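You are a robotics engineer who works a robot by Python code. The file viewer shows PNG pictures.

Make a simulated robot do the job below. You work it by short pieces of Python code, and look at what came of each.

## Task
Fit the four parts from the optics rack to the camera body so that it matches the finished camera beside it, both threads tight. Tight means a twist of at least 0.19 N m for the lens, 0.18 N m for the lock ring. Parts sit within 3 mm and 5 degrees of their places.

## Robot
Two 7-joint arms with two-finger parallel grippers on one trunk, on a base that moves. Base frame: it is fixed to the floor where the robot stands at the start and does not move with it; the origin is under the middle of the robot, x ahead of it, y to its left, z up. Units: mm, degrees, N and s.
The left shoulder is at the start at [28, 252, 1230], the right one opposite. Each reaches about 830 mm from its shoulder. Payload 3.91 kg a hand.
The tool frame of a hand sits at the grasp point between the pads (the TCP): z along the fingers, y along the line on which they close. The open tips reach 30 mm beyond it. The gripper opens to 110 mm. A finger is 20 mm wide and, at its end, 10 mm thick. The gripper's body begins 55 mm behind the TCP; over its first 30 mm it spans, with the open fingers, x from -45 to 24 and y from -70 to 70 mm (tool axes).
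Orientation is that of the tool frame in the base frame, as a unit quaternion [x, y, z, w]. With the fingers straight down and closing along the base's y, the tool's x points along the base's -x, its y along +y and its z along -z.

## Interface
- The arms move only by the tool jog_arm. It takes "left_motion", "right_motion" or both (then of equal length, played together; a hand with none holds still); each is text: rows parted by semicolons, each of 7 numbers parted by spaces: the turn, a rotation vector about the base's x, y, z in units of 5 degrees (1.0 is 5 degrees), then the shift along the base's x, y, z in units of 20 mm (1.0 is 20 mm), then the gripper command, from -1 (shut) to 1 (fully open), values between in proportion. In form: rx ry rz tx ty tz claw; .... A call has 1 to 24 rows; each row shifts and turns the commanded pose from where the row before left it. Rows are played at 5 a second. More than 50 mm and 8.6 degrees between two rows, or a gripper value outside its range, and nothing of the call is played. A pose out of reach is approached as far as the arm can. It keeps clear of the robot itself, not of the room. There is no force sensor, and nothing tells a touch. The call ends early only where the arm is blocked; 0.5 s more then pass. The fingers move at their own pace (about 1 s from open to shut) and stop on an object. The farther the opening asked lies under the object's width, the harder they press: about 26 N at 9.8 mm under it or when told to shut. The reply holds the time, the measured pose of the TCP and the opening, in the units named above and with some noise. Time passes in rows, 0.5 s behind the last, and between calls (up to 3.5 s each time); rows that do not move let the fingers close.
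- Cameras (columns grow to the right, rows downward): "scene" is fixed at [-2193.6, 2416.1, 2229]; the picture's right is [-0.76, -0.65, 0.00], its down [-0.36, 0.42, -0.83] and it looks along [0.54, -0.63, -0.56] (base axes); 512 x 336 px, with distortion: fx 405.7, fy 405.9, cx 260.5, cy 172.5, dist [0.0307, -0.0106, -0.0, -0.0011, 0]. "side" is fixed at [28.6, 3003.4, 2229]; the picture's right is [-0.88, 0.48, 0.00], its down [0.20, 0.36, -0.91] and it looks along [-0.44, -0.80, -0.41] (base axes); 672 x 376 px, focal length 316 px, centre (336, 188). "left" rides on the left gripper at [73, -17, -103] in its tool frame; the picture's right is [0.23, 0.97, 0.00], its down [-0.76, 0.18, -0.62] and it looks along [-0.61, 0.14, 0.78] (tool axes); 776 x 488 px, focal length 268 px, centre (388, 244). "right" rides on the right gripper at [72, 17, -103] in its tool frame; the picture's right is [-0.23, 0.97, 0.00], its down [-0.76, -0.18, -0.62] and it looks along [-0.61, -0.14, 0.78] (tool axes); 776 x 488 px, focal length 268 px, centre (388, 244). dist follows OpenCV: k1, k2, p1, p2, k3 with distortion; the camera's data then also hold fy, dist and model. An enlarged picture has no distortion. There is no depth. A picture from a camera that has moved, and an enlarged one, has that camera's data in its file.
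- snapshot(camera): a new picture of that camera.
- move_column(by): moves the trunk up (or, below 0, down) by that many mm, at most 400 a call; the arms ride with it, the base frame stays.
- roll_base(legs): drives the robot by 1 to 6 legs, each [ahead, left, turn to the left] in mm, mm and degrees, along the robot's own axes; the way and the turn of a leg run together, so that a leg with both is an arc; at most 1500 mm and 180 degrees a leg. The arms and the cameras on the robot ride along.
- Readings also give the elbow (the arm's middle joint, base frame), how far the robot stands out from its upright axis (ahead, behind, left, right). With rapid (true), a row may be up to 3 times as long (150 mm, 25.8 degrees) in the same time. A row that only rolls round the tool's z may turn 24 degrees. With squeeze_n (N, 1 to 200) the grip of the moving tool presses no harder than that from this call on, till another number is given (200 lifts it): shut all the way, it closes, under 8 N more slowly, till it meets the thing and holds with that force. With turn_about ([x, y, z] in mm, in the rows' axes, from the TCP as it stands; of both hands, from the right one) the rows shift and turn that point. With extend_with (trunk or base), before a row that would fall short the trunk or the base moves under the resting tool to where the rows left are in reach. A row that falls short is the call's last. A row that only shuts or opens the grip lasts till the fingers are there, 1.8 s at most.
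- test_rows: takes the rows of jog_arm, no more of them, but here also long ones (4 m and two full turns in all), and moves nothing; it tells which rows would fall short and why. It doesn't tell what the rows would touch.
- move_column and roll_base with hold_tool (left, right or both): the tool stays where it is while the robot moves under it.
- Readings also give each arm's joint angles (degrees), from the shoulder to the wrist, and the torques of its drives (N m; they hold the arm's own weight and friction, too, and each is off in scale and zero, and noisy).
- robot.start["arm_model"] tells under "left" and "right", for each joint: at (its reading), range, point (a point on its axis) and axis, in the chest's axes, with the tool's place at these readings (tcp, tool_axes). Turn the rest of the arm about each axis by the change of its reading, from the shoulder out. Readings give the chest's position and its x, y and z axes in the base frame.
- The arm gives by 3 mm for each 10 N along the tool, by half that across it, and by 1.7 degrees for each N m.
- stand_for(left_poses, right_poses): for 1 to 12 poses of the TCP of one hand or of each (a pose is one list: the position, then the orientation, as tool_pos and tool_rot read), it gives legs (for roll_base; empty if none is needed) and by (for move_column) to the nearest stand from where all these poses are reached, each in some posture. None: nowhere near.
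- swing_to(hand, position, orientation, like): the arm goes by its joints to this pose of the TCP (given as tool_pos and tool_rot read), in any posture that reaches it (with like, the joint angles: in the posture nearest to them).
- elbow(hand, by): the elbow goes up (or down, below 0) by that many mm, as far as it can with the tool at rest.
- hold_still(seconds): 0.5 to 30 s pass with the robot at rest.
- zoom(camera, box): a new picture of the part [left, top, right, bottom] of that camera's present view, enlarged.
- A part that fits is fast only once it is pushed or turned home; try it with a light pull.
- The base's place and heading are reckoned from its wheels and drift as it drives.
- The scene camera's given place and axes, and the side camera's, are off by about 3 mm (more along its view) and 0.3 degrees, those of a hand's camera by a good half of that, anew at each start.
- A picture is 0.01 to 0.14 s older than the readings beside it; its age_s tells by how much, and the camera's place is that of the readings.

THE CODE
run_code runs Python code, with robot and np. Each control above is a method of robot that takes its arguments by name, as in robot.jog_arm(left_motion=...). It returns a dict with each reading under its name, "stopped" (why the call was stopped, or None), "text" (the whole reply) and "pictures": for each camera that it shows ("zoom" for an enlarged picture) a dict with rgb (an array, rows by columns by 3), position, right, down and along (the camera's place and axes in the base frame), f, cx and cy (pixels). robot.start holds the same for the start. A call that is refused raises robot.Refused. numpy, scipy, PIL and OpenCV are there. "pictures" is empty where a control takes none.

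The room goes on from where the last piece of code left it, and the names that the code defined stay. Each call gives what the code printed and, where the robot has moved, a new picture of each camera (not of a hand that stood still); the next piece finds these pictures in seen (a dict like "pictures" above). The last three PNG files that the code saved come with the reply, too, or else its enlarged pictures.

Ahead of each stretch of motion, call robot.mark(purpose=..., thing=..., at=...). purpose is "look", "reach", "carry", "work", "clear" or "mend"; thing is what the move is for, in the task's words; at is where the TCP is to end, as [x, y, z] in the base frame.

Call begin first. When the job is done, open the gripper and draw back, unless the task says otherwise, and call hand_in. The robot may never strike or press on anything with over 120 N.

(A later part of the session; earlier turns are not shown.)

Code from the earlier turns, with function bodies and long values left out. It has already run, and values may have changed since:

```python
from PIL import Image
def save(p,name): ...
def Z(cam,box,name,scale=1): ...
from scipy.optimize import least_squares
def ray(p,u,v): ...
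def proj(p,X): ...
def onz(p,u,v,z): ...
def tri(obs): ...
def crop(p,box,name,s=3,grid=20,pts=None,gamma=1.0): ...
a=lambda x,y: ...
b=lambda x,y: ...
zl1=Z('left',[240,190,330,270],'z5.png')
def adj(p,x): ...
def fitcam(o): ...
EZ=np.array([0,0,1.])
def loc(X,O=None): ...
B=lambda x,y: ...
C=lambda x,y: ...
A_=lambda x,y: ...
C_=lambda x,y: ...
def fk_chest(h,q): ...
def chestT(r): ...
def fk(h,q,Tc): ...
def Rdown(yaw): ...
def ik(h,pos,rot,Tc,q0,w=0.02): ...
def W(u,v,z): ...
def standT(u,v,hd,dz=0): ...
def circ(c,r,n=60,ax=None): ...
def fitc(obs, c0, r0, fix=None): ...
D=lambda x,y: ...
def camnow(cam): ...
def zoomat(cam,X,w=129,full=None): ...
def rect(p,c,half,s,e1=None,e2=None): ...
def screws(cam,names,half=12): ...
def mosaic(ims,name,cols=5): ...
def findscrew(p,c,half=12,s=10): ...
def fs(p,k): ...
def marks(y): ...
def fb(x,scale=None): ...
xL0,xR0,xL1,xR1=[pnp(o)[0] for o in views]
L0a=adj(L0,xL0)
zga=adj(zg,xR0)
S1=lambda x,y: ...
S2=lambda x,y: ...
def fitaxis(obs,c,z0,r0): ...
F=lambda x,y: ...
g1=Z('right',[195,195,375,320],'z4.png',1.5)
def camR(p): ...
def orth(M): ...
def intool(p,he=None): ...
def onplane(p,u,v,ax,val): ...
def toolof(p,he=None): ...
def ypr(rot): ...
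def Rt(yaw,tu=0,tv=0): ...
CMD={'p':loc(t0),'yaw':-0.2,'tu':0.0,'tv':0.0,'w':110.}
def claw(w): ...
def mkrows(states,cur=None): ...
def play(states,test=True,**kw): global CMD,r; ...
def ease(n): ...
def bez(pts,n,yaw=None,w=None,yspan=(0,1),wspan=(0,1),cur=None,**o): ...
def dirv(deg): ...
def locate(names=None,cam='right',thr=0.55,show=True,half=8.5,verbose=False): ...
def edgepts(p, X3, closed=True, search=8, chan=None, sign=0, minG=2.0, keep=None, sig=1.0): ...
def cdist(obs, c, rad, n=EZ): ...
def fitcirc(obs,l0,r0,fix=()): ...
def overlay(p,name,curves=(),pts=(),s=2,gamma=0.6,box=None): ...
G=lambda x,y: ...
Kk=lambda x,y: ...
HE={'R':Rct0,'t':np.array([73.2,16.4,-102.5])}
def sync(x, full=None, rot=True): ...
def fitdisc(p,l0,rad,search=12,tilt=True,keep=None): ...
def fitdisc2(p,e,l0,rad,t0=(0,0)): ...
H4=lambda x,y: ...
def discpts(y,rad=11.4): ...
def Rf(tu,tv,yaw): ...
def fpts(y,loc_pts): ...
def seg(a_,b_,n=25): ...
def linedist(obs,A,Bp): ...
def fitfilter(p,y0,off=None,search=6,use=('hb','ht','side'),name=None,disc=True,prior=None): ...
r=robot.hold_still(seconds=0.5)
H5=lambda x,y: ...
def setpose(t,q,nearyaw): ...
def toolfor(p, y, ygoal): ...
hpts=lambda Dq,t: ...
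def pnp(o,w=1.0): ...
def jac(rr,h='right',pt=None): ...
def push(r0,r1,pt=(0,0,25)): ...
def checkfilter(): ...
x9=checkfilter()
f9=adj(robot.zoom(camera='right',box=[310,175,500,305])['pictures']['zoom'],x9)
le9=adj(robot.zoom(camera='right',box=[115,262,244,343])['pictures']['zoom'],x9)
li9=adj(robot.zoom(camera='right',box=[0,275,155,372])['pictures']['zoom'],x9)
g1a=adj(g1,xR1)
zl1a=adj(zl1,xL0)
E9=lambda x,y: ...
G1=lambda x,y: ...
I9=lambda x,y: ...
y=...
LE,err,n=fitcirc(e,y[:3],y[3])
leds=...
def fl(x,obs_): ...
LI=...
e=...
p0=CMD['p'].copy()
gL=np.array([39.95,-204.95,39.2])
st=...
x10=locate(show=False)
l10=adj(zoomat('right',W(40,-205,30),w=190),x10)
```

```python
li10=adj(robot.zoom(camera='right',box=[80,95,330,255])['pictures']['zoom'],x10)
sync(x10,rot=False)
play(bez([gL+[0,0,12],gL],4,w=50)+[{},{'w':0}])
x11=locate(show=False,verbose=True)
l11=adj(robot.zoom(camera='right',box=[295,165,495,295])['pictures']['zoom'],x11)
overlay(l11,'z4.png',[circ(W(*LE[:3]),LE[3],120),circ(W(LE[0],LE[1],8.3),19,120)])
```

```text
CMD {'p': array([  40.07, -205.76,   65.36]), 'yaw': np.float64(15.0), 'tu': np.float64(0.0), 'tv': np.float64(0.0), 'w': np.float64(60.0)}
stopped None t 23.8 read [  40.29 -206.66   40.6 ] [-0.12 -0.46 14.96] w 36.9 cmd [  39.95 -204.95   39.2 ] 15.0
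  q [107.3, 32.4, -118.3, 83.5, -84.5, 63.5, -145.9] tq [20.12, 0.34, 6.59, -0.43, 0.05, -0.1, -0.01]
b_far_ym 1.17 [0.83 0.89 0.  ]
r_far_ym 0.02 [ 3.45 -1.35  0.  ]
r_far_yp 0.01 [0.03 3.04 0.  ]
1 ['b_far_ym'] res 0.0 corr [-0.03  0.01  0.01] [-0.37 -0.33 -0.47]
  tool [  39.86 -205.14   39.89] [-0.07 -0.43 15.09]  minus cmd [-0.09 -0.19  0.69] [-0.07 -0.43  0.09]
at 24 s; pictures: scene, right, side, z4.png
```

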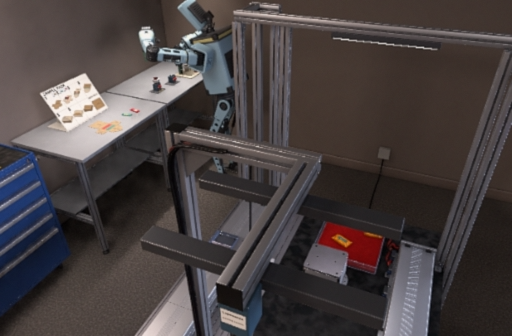

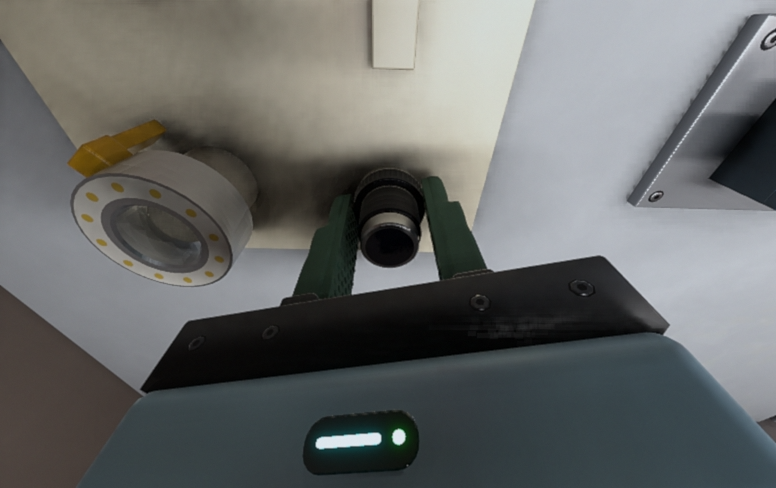

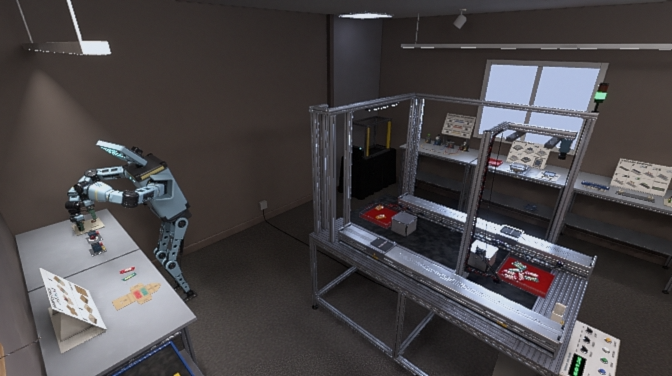

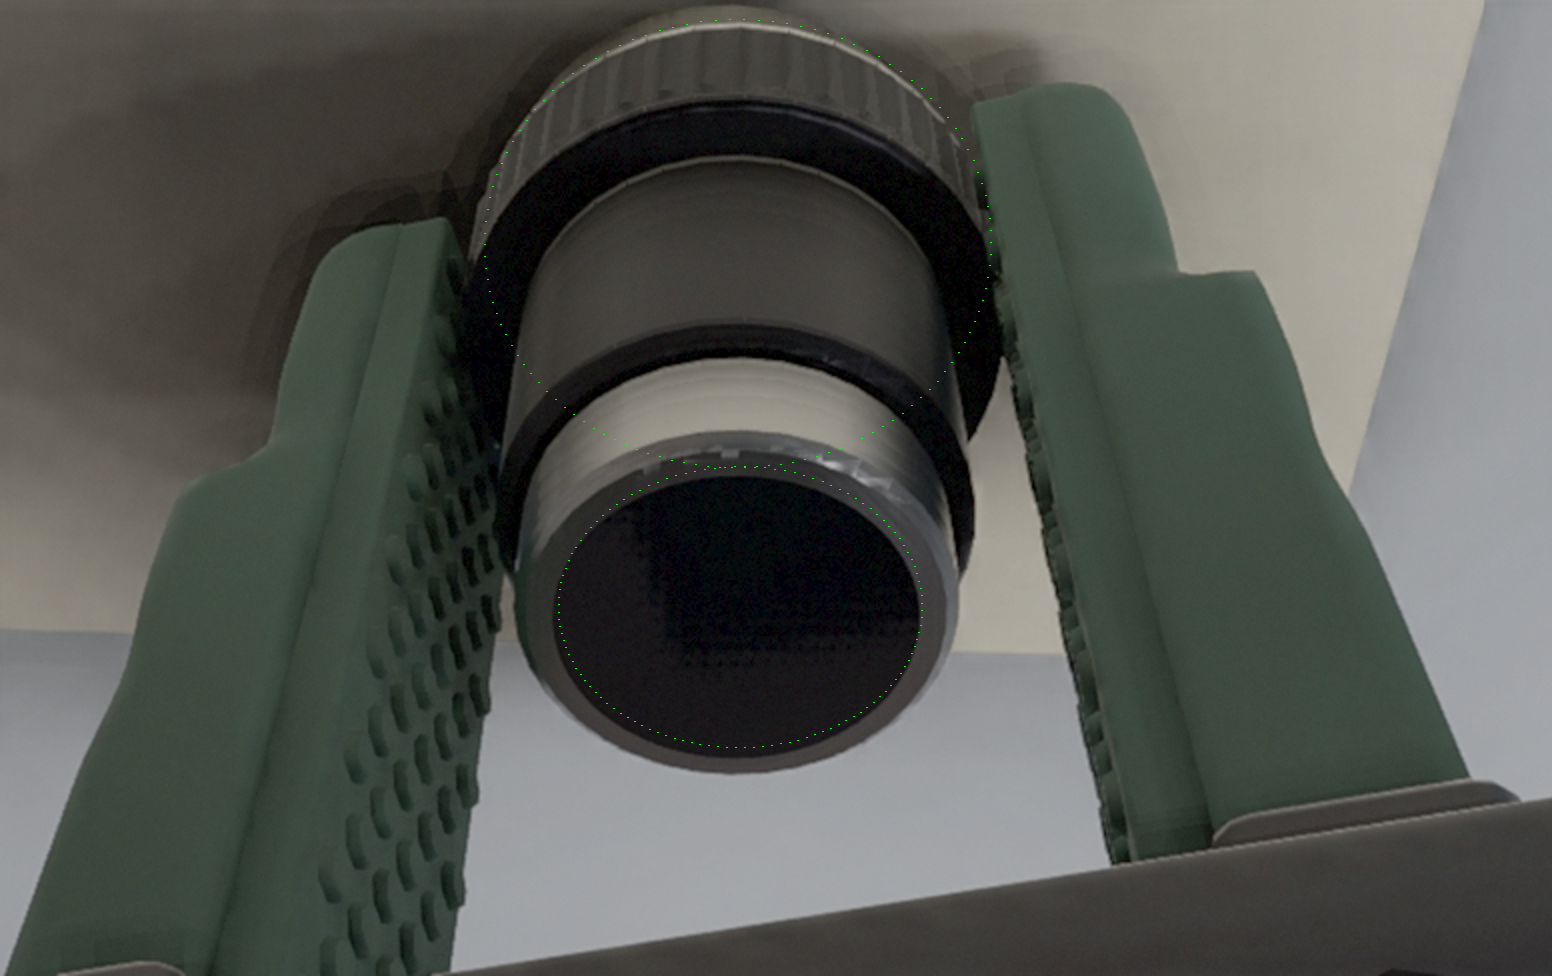

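```python
def toolcam(p):
    # the picture with its camera given in an upright hand frame, placed so that the table helpers work on it
    q=dict(p);M=Rt(0).as_matrix();q['right'],q['down'],q['along']=(M@HE['R']).T;q['position']=W(0,0,0)+M@HE['t'];return q
def axpts(y,dz,rad,n=90):
    q=Rf(y[3],y[4],0);return circ(W(*y[:3])+q.apply([0,0,dz]),rad,n,(q.apply([1,0,0]),q.apply([0,1,0])))
def fitrev(p,y0,circles,searches=(10,4),name=None,minG=1.0,prior=None):
    # circles: (dz, r, (from,to) angle in degrees from U)
    y=np.array(y0,float)
    for sr in searches:
        es=[]
        for dz,rad,(a0,a1) in circles:
            es.append(edgepts(p,axpts(y,dz,rad),search=sr,minG=minG,keep=lambda i,q:((i*4-a0)%360)<=((a1-a0) if a1-a0<360 else 999)))
        def f(y):
            n=Rf(y[3],y[4],0).apply(EZ)
            out=[cdist(e,W(*y[:3])+c[0]*n,c[1],n) for e,c in zip(es,circles) if e]
            if prior is not None: out.append(prior(y))
            return np.concatenate(out)
        s=least_squares(f,y,loss='cauchy',f_scale=0.05);y=s.x
    if name: overlay(p,name,[axpts(y,c[0],c[1]) for c in circles],sum(es,[]))
    return y,round(float(np.median(np.abs(s.fun))),3),[len(e) for e in es]
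yv=np.array([LE[0],LE[1],LE[2],0,0])
for dz,rad in[(0,10.75),(-8.7,12.85),(-30,14.8),(-41.8,18.9)]:
    e=edgepts(l10,axpts(yv,dz,rad),search=5,minG=1,keep=lambda i,q:dz==0 or 135<=i*4<=240);print(dz,rad+np.median(cdist(e,W(*(yv[:3]+[0,0,dz])),rad)),len(e))
robot.mark(purpose='carry',thing='lens',at=list(W(0,0,94)))
st=[{'p':gL+[0,0,d]} for d in(1.5,4,8,14)]
cur=dict(CMD);cur['p']=st[-1]['p']
st+=bez([gL+[0,0,110],[25,-130,160],[0,0,165],[0,0,107]],12,yaw=52,cur=cur,yspan=(0.1,0.85))
play(st)
x12=locate(show=True,verbose=True)
l12=adj(robot.zoom(camera='right',box=[295,165,495,295])['pictures']['zoom'],x12)
Image.fromarray(np.hstack([(np.asarray(q['rgb'])/255.)**0.6*255 for q in(l11,l12)]).astype(np.uint8)).save('z4.png')
Z('scene',[160,64,184,82],'z5.png',2);
```

```text
0 10.792917009446569 90
-8.7 13.073826310291192 27
-30 15.188039647828452 27
-41.8 18.902839896909786 27
stopped None t 27.5 read [ -1.78  -1.02 107.7 ] [ 0.25 -0.4  52.02] w 36.9 cmd [  0.   0. 107.] 52.0
  q [110.9, 9.6, -111.0, 82.7, -80.9, 71.0, -161.8] tq [20.01, 0.77, 7.15, -1.15, 0.0, -0.27, -0.05]
b_near_ym 1.22 [-0.19 -1.5   0.  ]
s_near_ym 1.1 [-0.35 -0.65  0.  ]
b_near_yp 1.15 [-0.3  -1.12  0.  ]
b_far_ym 1.23 [ 0.25 -1.42  0.  ]
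s_far_ym 0.06 [3.45 0.55 0.  ]
b_far_yp 0.32 [-2.94 -3.27  0.  ]
r_far_yp 1.87 [ 0.72 -2.04  0.  ]
5 ['b_near_ym', 's_near_ym', 'b_near_yp', 'b_far_ym', 'r_far_yp'] res 0.12 corr [-0.03  0.17 -0.07] [ 0.44  1.65 -0.82]
  tool [ -0.61   0.39 106.55] [ 0.21 -0.29 52.03]  minus cmd [-0.61  0.39 -0.45] [ 0.21 -0.29  0.03]
at 27 s; pictures: scene, right, side, m.png, z4.png, z5.png
```

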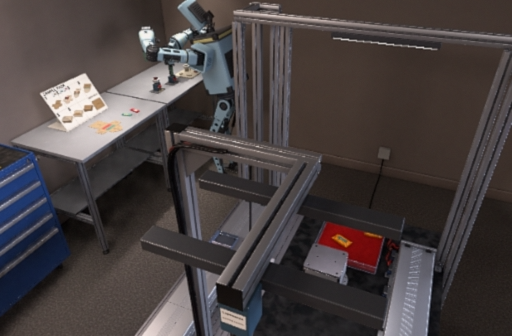

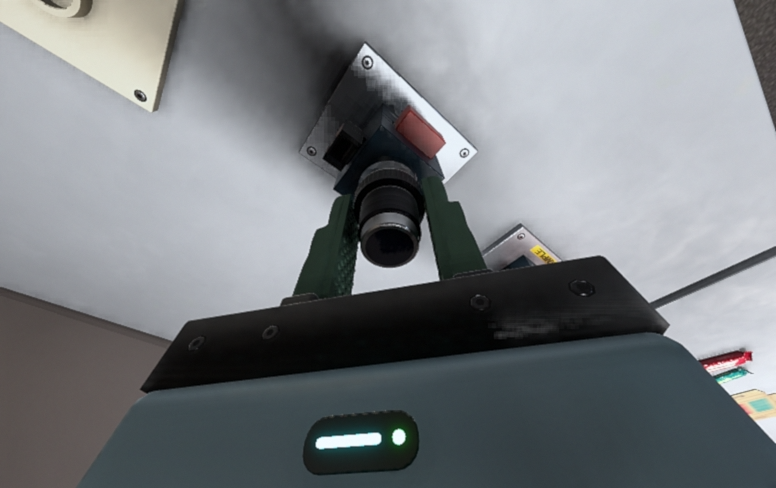

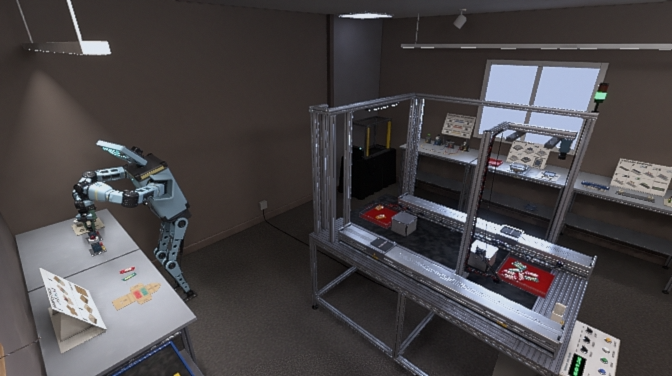

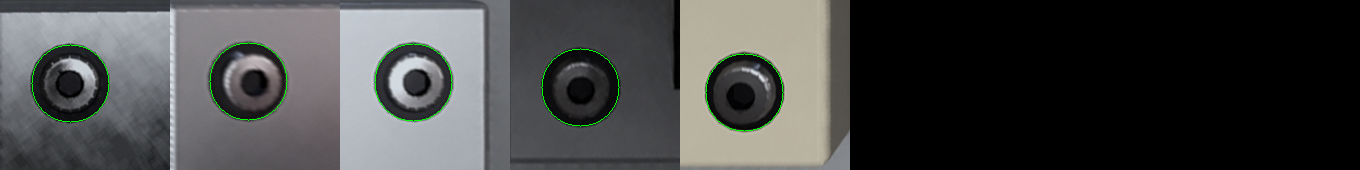

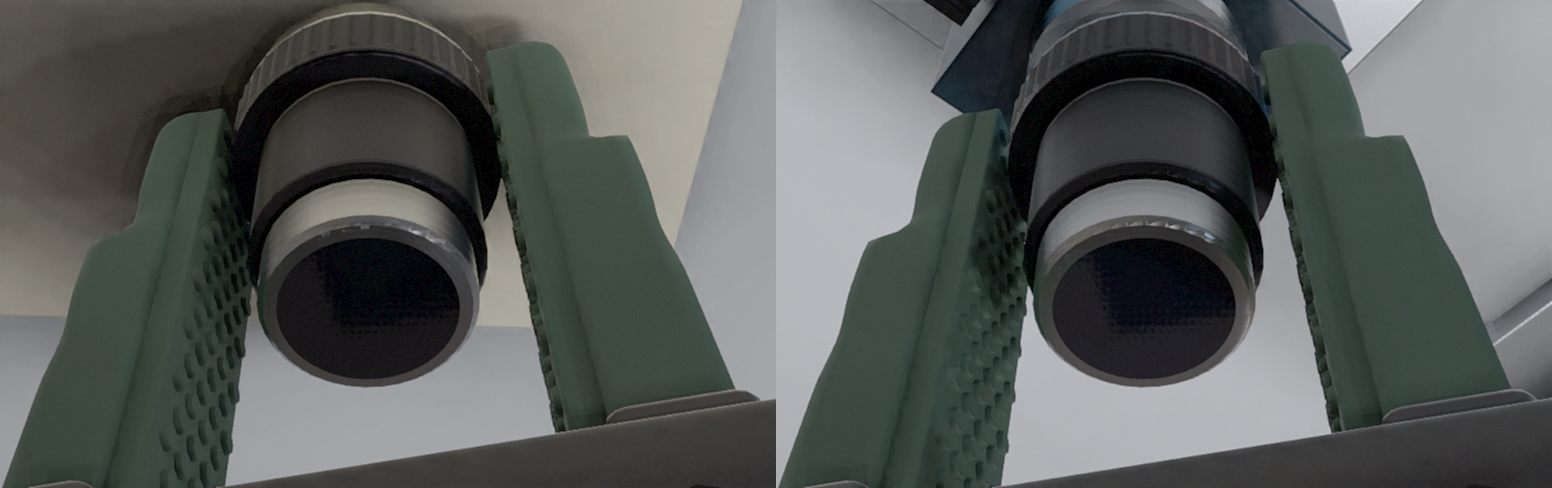

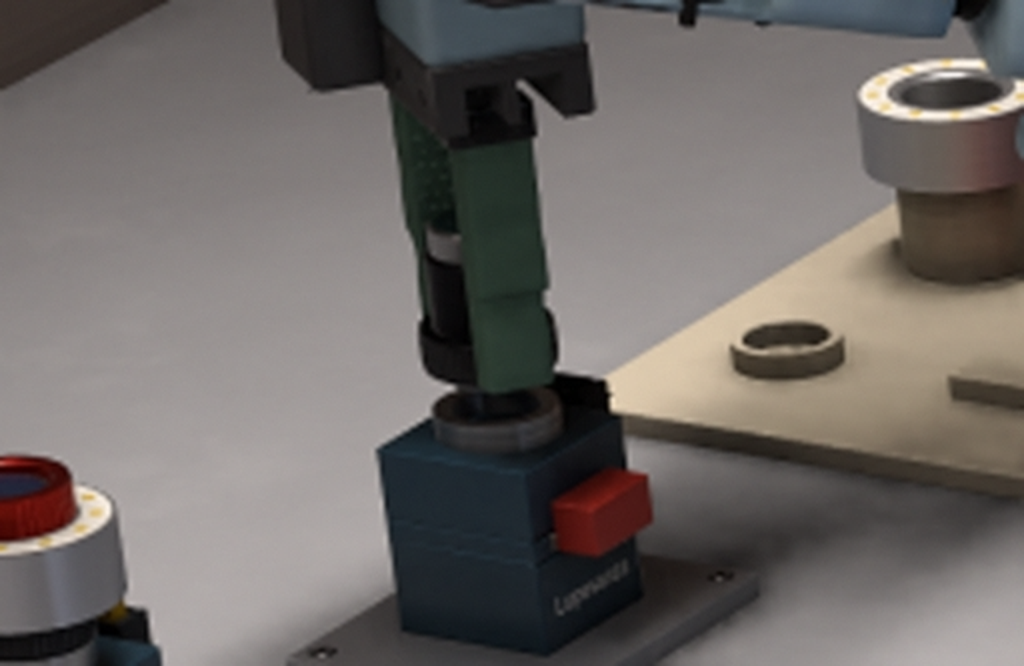

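```python
LC=[(0,10.79,(0,360)),(-8.7,13.07,(-60,60)),(-30,15.19,(-55,55)),(-41.8,18.9,(-45,45))]
def lc(az): return [(a_,b_,(0,360) if c_==(0,360) else (az+c_[0],az+c_[1])) for a_,b_,c_ in LC]
print('rack',fitrev(l10,yv,lc(187),searches=(5,3)))
yh11=fitrev(toolcam(l11),[0,0,11,0,0],lc(167),searches=(10,4,3));print('in hand',yh11)
yh12=fitrev(toolcam(l12),yh11[0],lc(167),searches=(6,3));print('in hand',yh12)
t12,q12=toolof(l12)
y12=fitrev(l12,np.r_[loc(t12)+[0,0,11],0,0],lc(219),searches=(10,4,3),name='z4.png');print('world',y12)
yb=y12[0];print('thread end at',loc(W(*yb[:3])+Rf(yb[3],yb[4],0).apply([0,0,-48])))
Z('side',[82,222,108,240],'z5.png',2);
lL=Z('left',[100,20,229,101],'z6.png')
```

```text
rack (array([  39.84, -204.77,   50.03,   -0.16,   -0.17]), 0.01, [90, 30, 28, 21])
in hand (array([ 0.36, -0.09, 10.84,  0.07,  0.37]), 0.015, [90, 30, 28, 21])
in hand (array([ 0.37, -0.09, 10.83,  0.04,  0.38]), 0.014, [90, 30, 28, 23])
world (array([ -0.37,   0.59, 117.37,  -0.06,  -0.02]), 0.014, [90, 30, 28, 23])
thread end at [-0.35  0.53 69.37]
at 27 s; pictures: z4.png, z5.png, z6.png
```

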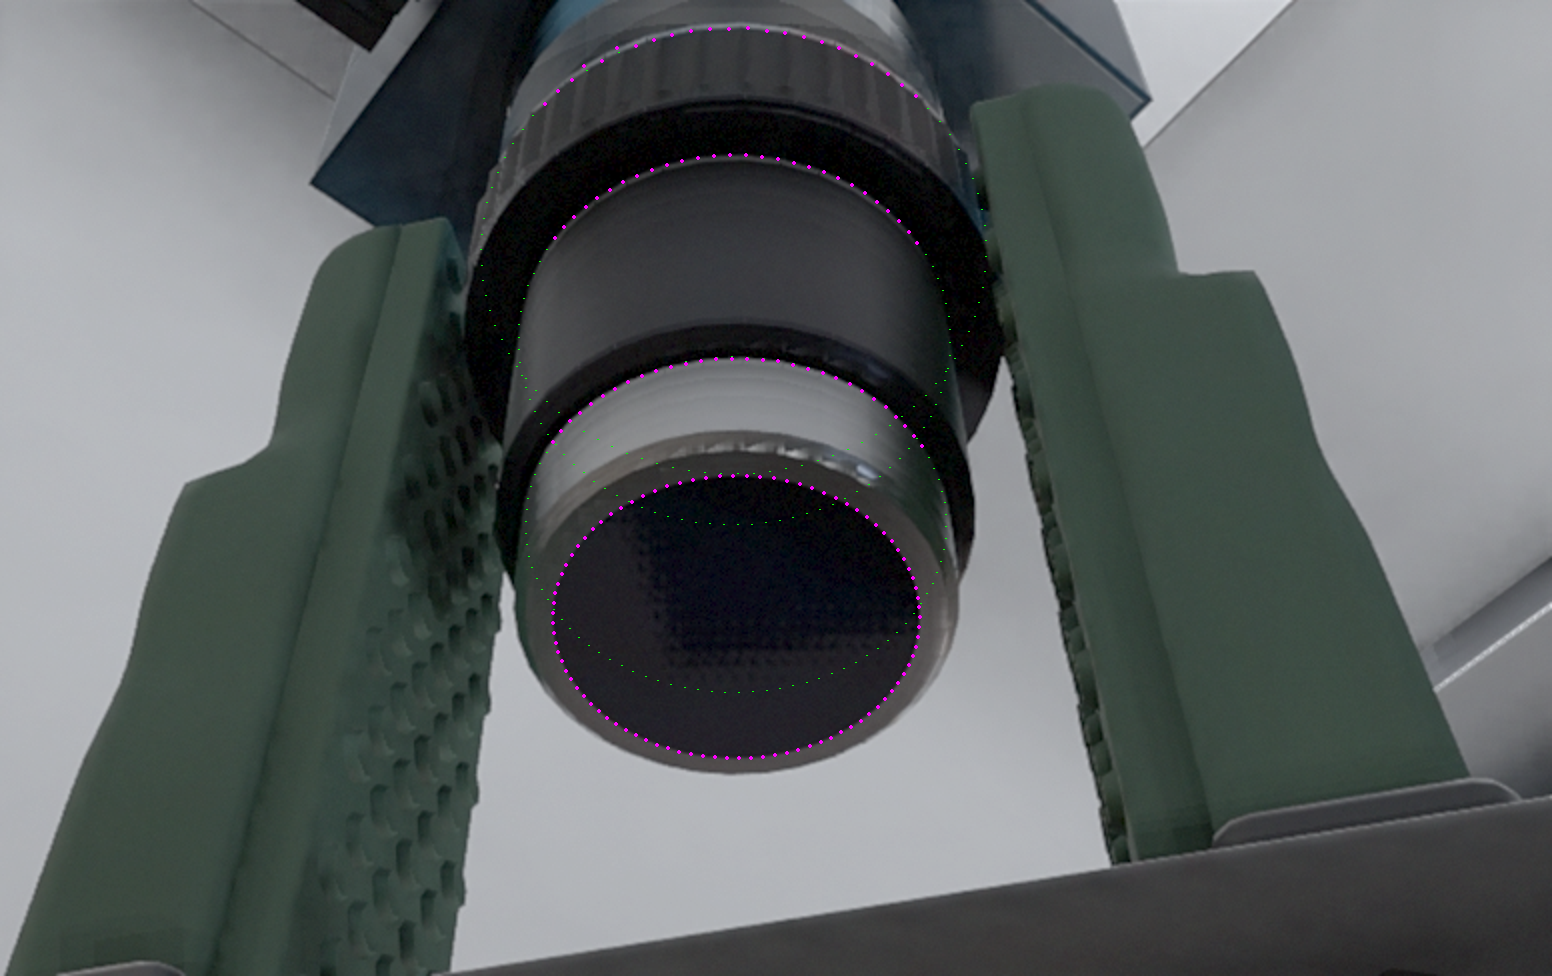

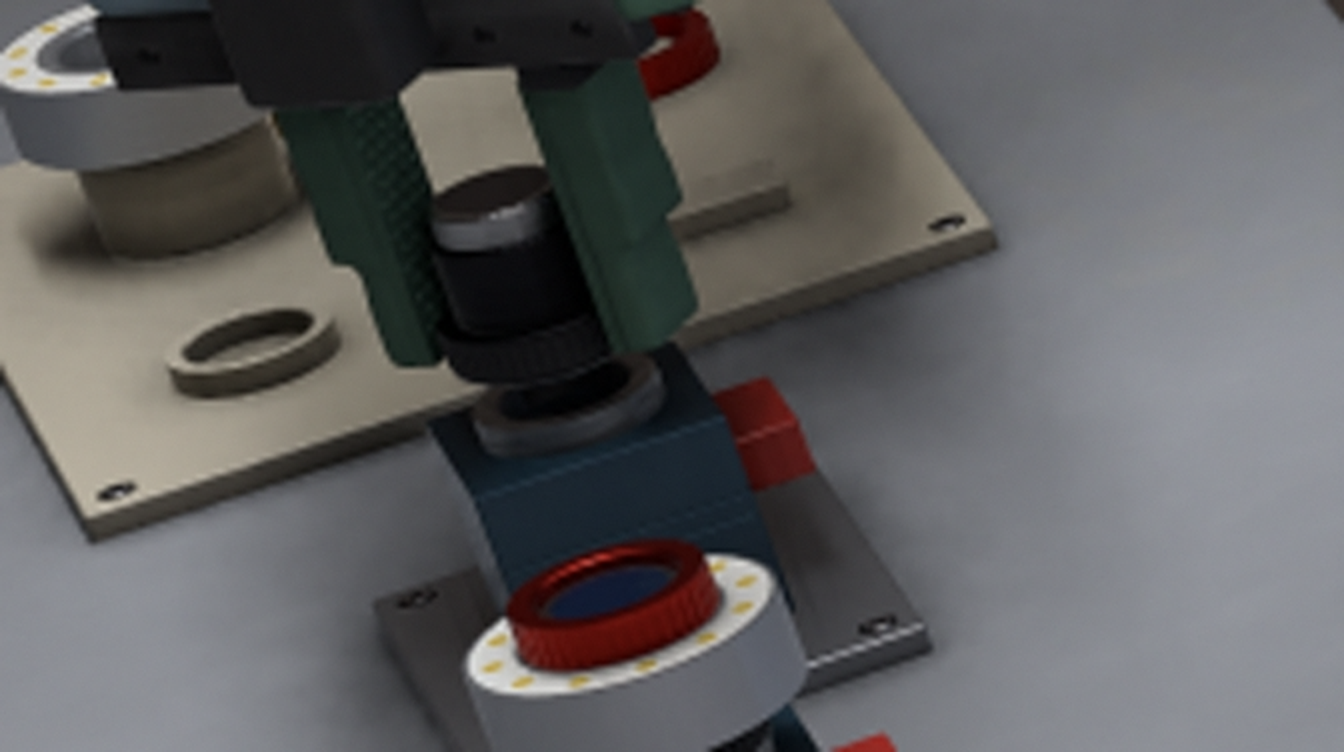

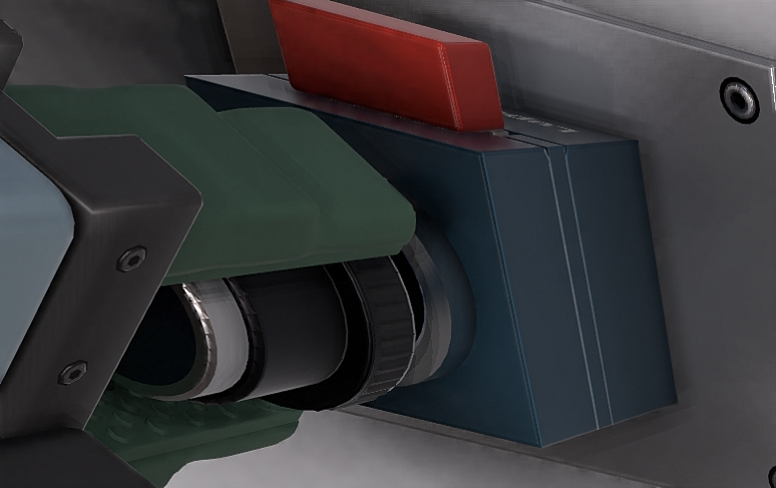

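```python
sync(x12,rot=False);rfree=r
def lensnow(name=None,names=None):
    global xl
    xl=locate(names,show=False);p=adj(robot.zoom(camera='right',box=[295,165,495,295])['pictures']['zoom'],xl)
    t,q=toolof(p);y=fitrev(p,np.r_[loc(t)+[0,0,10.85],0,0],lc(167+ypr(q)[2]),searches=(10,4,3),name=name)
    h=fitrev(toolcam(p),yh12[0],lc(167),searches=(8,4,3))
    print('  lens',y[0],y[1],'gap to collar',round(y[0][2]-104.9,2),'in hand',h[0]);print('  force',push(rfree,r)[0],'j7',r['right_joint torques'][6]);return y[0],p
p0=CMD['p']+[0.36,-0.55,0]
play([{'p':np.r_[p0[:2],z]} for z in(104.5,102.5,100.8,99.3,98,97)])
y13,l13=lensnow('z4.png')
lL=Z('left',[100,20,229,101],'z6.png')
```

```text
CMD {'p': array([ -0.61,   0.39, 106.55]), 'yaw': np.float64(52.0), 'tu': np.float64(0.0), 'tv': np.float64(0.0), 'w': 0}
stopped None t 29.0 read [ 0.74 -2.01 98.1 ] [ 0.32 -0.26 52.02] w 36.9 cmd [-0.25 -0.16 97.  ] 52.0
  q [109.9, 9.4, -111.3, 81.9, -81.5, 70.4, -162.2] tq [20.61, 1.82, 7.28, -1.48, -0.14, -0.17, -0.02]
5 ['b_near_ym', 's_near_ym', 'b_near_yp', 'b_far_ym', 'r_far_yp'] res 0.11 corr [-0.05  0.11 -0.08] [ 1.56  0.71 -1.58]
  tool [ 0.44 -0.09 97.61] [ 0.26 -0.27 52.06]  minus cmd [0.69 0.07 0.61] [ 0.26 -0.27  0.06]
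  lens [  0.62   0.02 108.46   0.02  -0.  ] 0.013 gap to collar 3.56 in hand [ 0.27 -0.09 10.84  0.06  0.36]
  force [ 0.55 -0.8   1.13] j7 -0.02
at 29 s; pictures: scene, right, side, z4.png, z6.png
```

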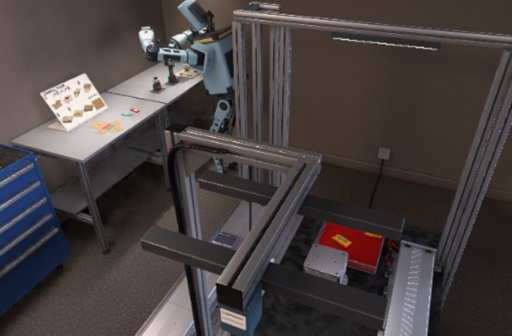

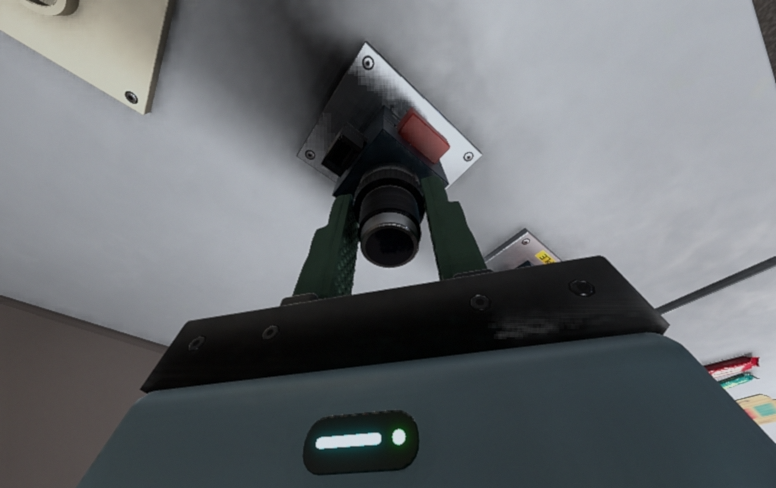

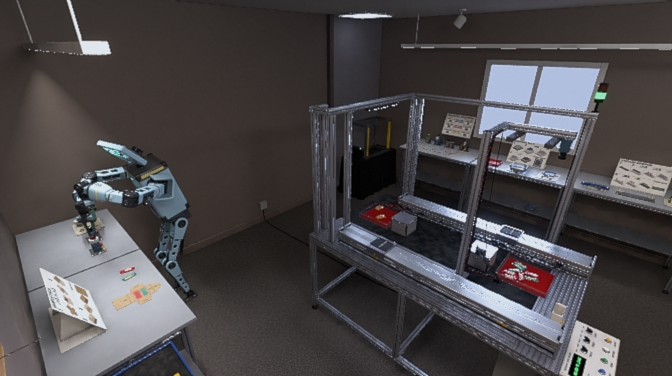

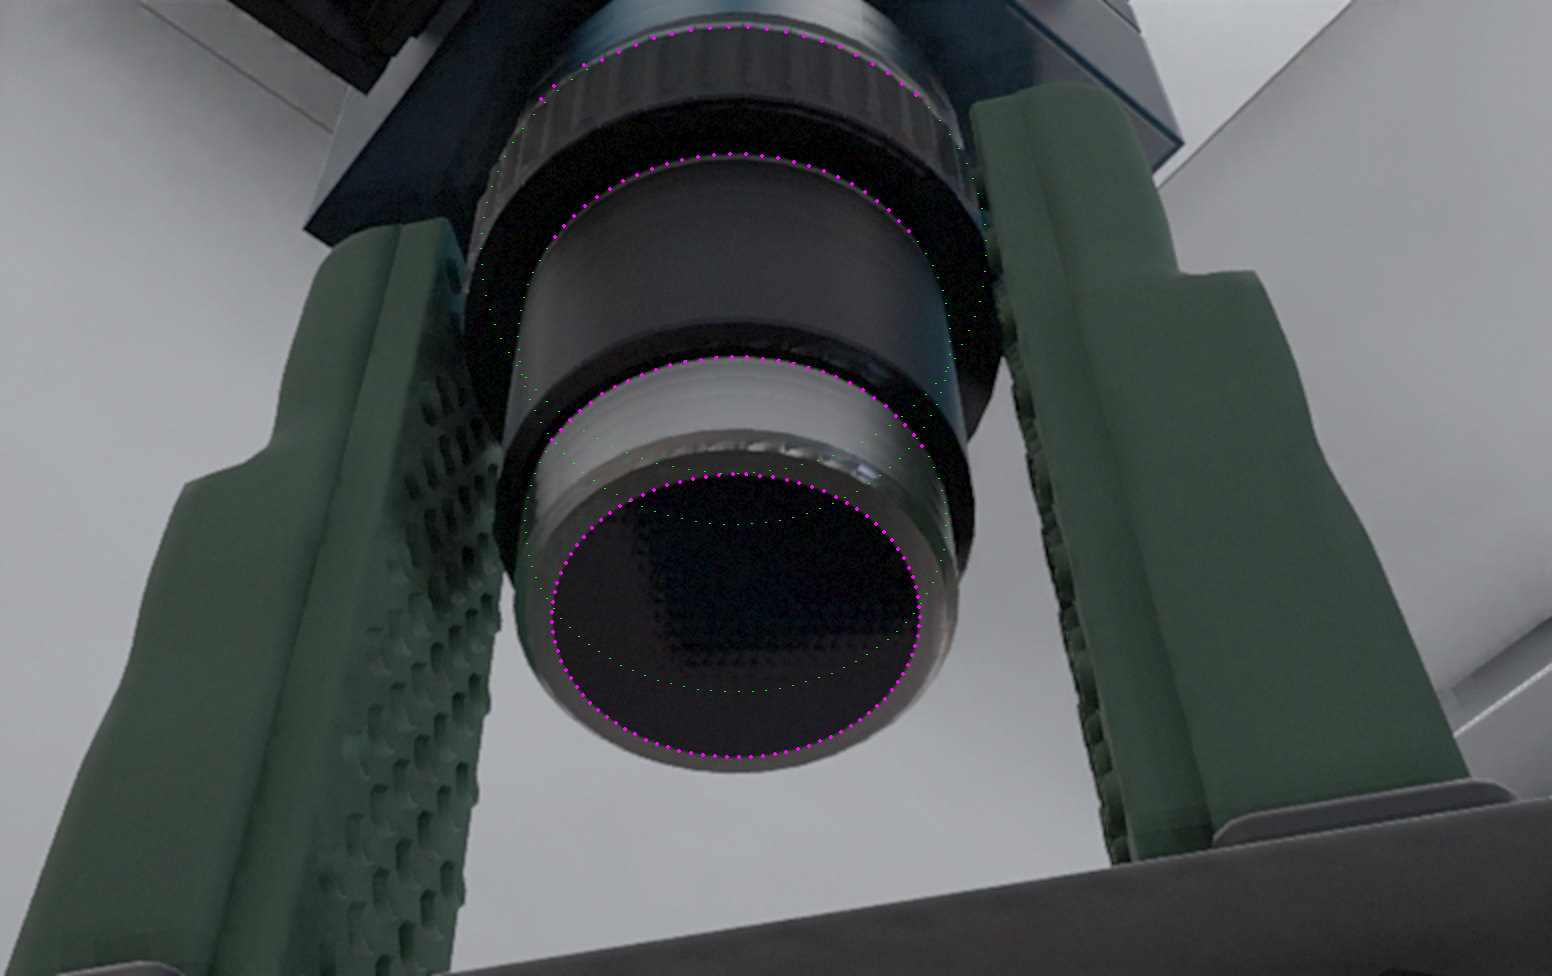

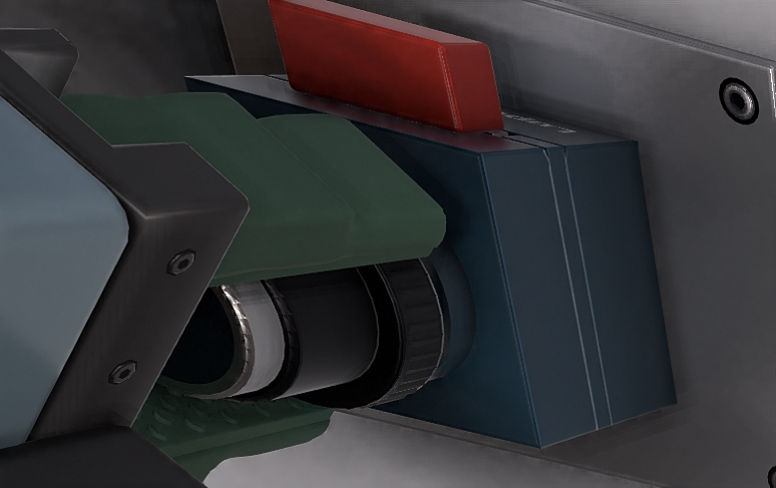

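```python
p0=CMD['p']+[-0.5,0,0];rfree=r
play([{'p':np.r_[p0[:2],z]} for z in(96,95.2,94.6)])
y14,l14=lensnow('z4.png')
```

```text
stopped None t 29.7 read [ 0.12 -1.29 96.8 ] [ 0.32 -0.26 52.02] w 36.9 cmd [-0.75 -0.16 94.6 ] 52.0
  q [109.8, 9.4, -111.4, 82.0, -81.6, 70.3, -162.1] tq [19.3, 2.18, 6.01, -1.12, -0.32, 0.0, -0.05]
5 ['b_near_ym', 's_near_ym', 'b_near_yp', 'b_far_ym', 'r_far_yp'] res 0.09 corr [-0.02  0.2  -0.09] [ 0.12  0.84 -2.62]
  tool [ 0.04  0.04 96.52] [ 0.32 -0.28 52.02]  minus cmd [0.79 0.2  1.92] [ 0.32 -0.28  0.02]
  lens [  0.23   0.17 107.25   0.01   0.04] 0.015 gap to collar 2.35 in hand [ 0.3  -0.07 10.72  0.05  0.44]
  force [ 0.34 -0.93 -3.24] j7 -0.05
at 30 s; pictures: scene, side, z4.png
```

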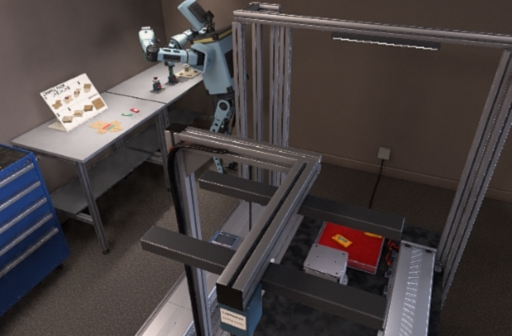

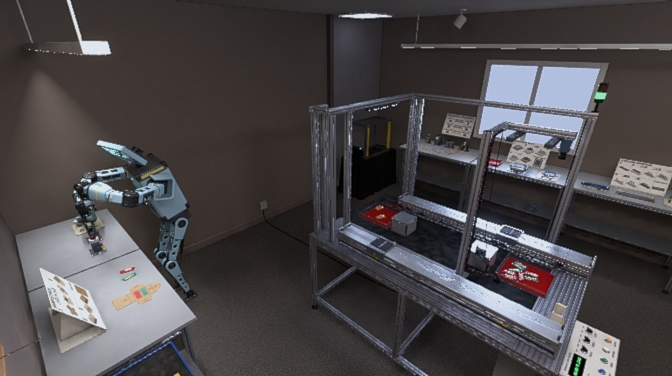

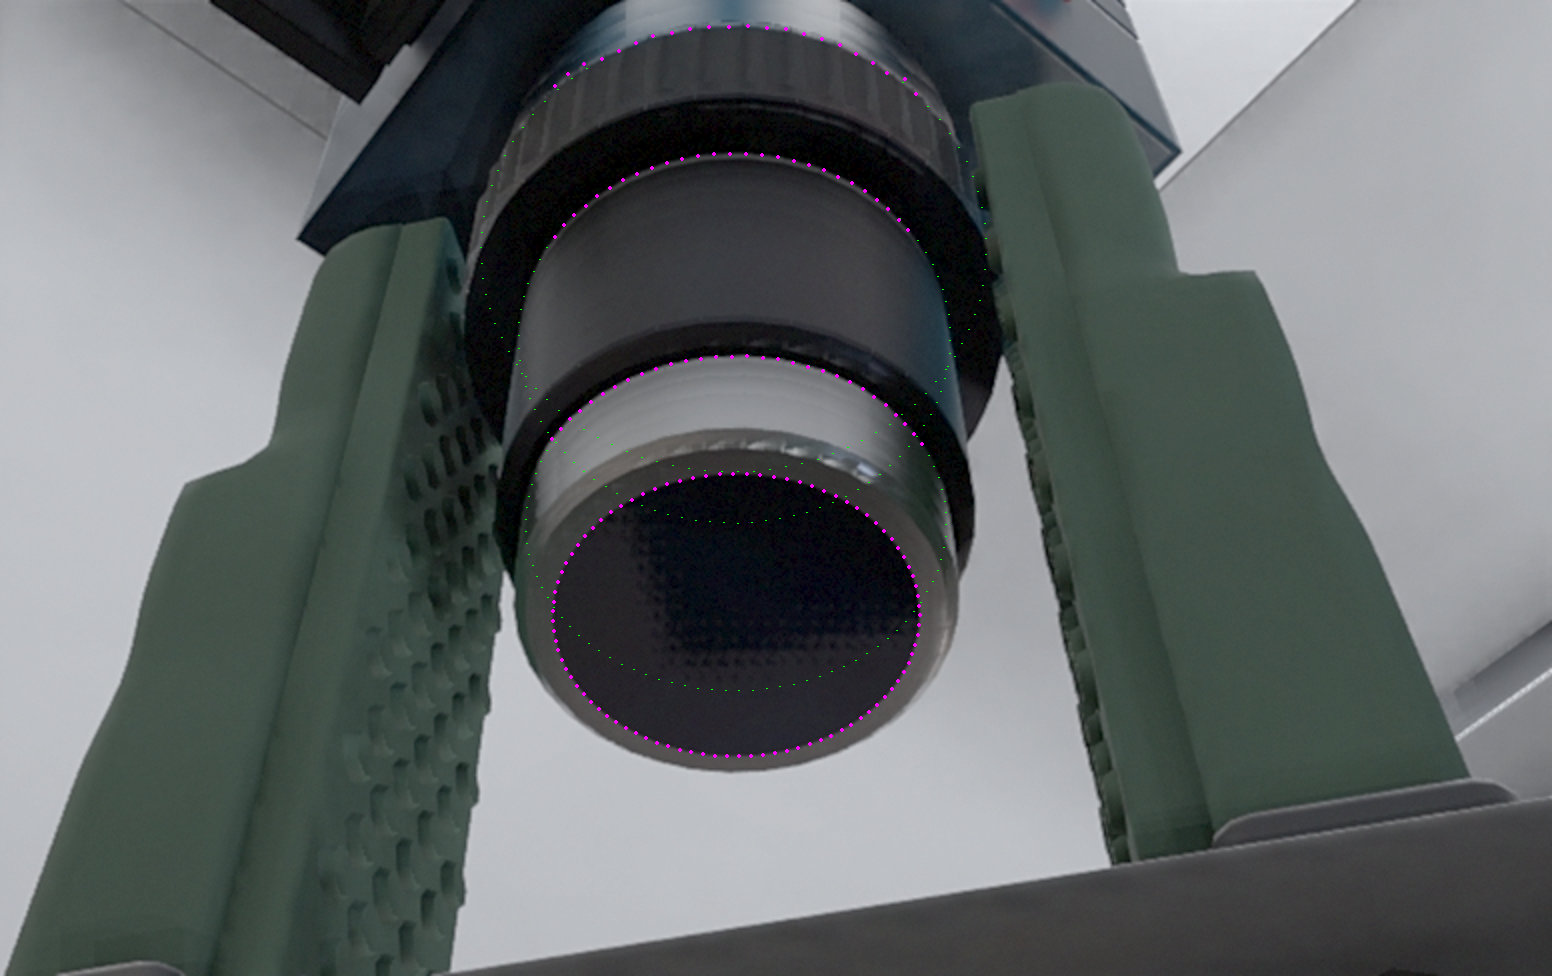

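```python
def turn(deg,step=16,dz=0.0):
    n=max(1,int(np.ceil(abs(deg)/step)));out=[]
    for i in range(1,n+1):
        s_={'yaw':CMD['yaw']+deg*i/n}
        if dz: s_['p']=CMD['p']+[0,0,dz*i/n]
        out.append(s_)
    return out
print(robot.test_rows(right_motion=mkrows(turn(-320,16))[0])['text'])
robot.mark(purpose='work',thing='lens',at=list(W(0,0,94)))
play(turn(-112),squeeze_n=13)
y15,l15=lensnow('z4.png')
```

```text
every row is in reach
stopped None t 31.6 read [ 0.13 -1.61 96.6 ] [ -0.3   -0.2  -59.87] w 37.3 cmd [-0.75 -0.16 94.6 ] -60.0
  q [114.1, 7.1, -117.8, 81.4, -75.5, 66.1, -51.3] tq [19.48, 1.29, 5.65, -1.08, -0.08, -0.35, 0.04]
4 ['b_near_ym', 'b_near_yp', 'r_near_yp', 'b_far_yp'] res 0.35 corr [ 0.04 -0.12 -0.  ] [-0.13  1.22 -1.72]
  tool [-0.08  0.12 96.28] [ -0.47  -0.26 -59.85]  minus cmd [0.67 0.28 1.68] [-0.47 -0.26  0.15]
  lens [ -0.05  -0.07 107.03  -0.1   -0.08] 0.015 gap to collar 2.13 in hand [ 0.27 -0.08 10.76  0.03  0.41]
  force [ 0.18  0.59 -4.59] j7 0.04
at 32 s; pictures: scene, right, side, z4.png
```

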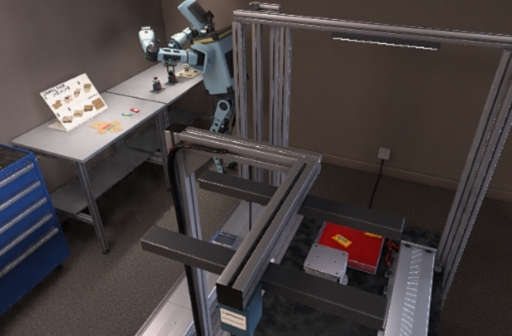

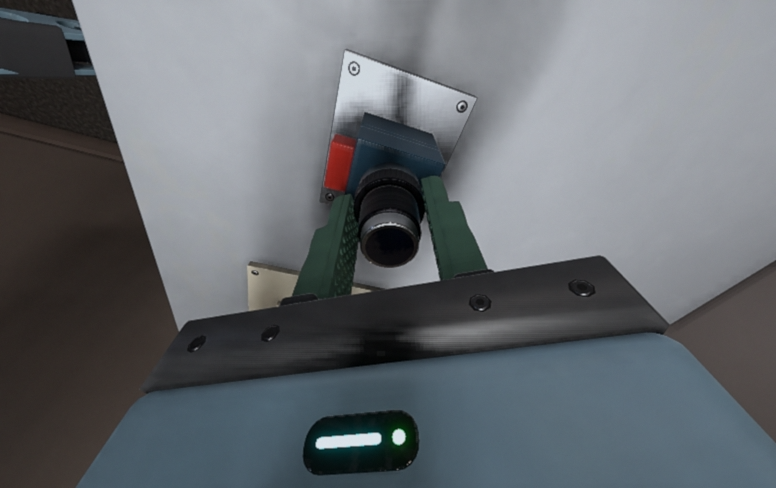

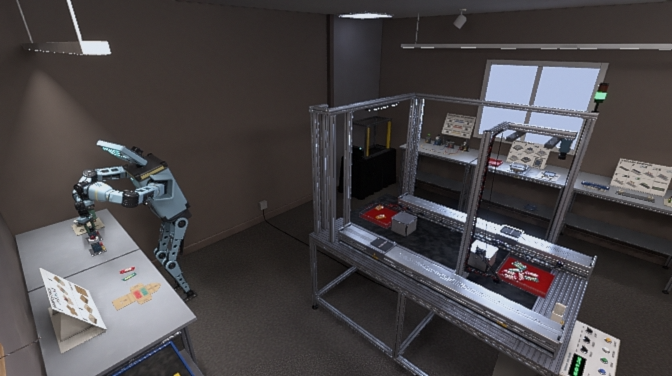

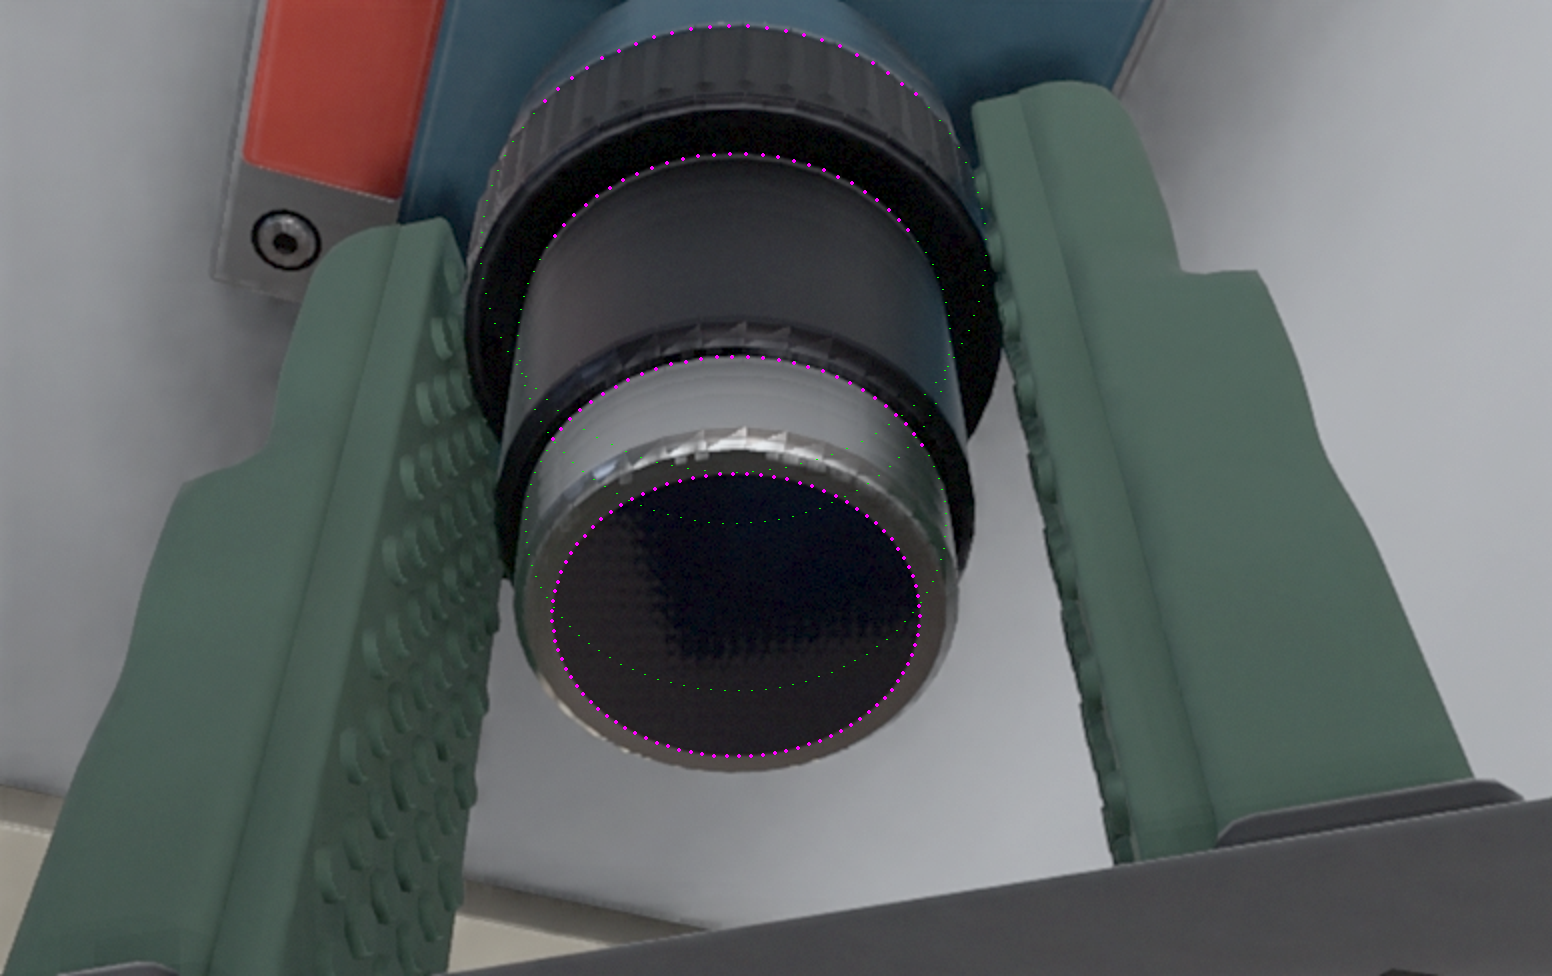

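```python
play(turn(-212,step=20))
y16,l16=lensnow('z4.png')
```

```text
stopped None t 34.2 read [-1.09 -0.81 96.3 ] [ 0.55 -0.17 88.17] w 37.3 cmd [-0.75 -0.16 94.6 ] -272.0
  q [122.9, 1.2, -131.9, 81.8, -60.3, 54.4, 155.5] tq [18.99, 2.83, 4.0, -2.24, -0.05, 0.05, 0.03]
2 ['b_near_ym', 'b_far_ym'] res 0.0 corr [-0.01 -0.03  0.07] [ 0.48 -0.19 -0.65]
  tool [-0.13 -0.13 95.82] [ 0.48 -0.14 88.21]  minus cmd [0.62 0.03 1.22] [ 0.48 -0.14  0.21]
  lens [ -0.05   0.04 106.56   0.06  -0.02] 0.016 gap to collar 1.66 in hand [ 0.28 -0.1  10.72  0.11  0.42]
  force [ 0.76 -1.88 -5.26] j7 0.03
at 34 s; pictures: scene, right, side, z4.png
```

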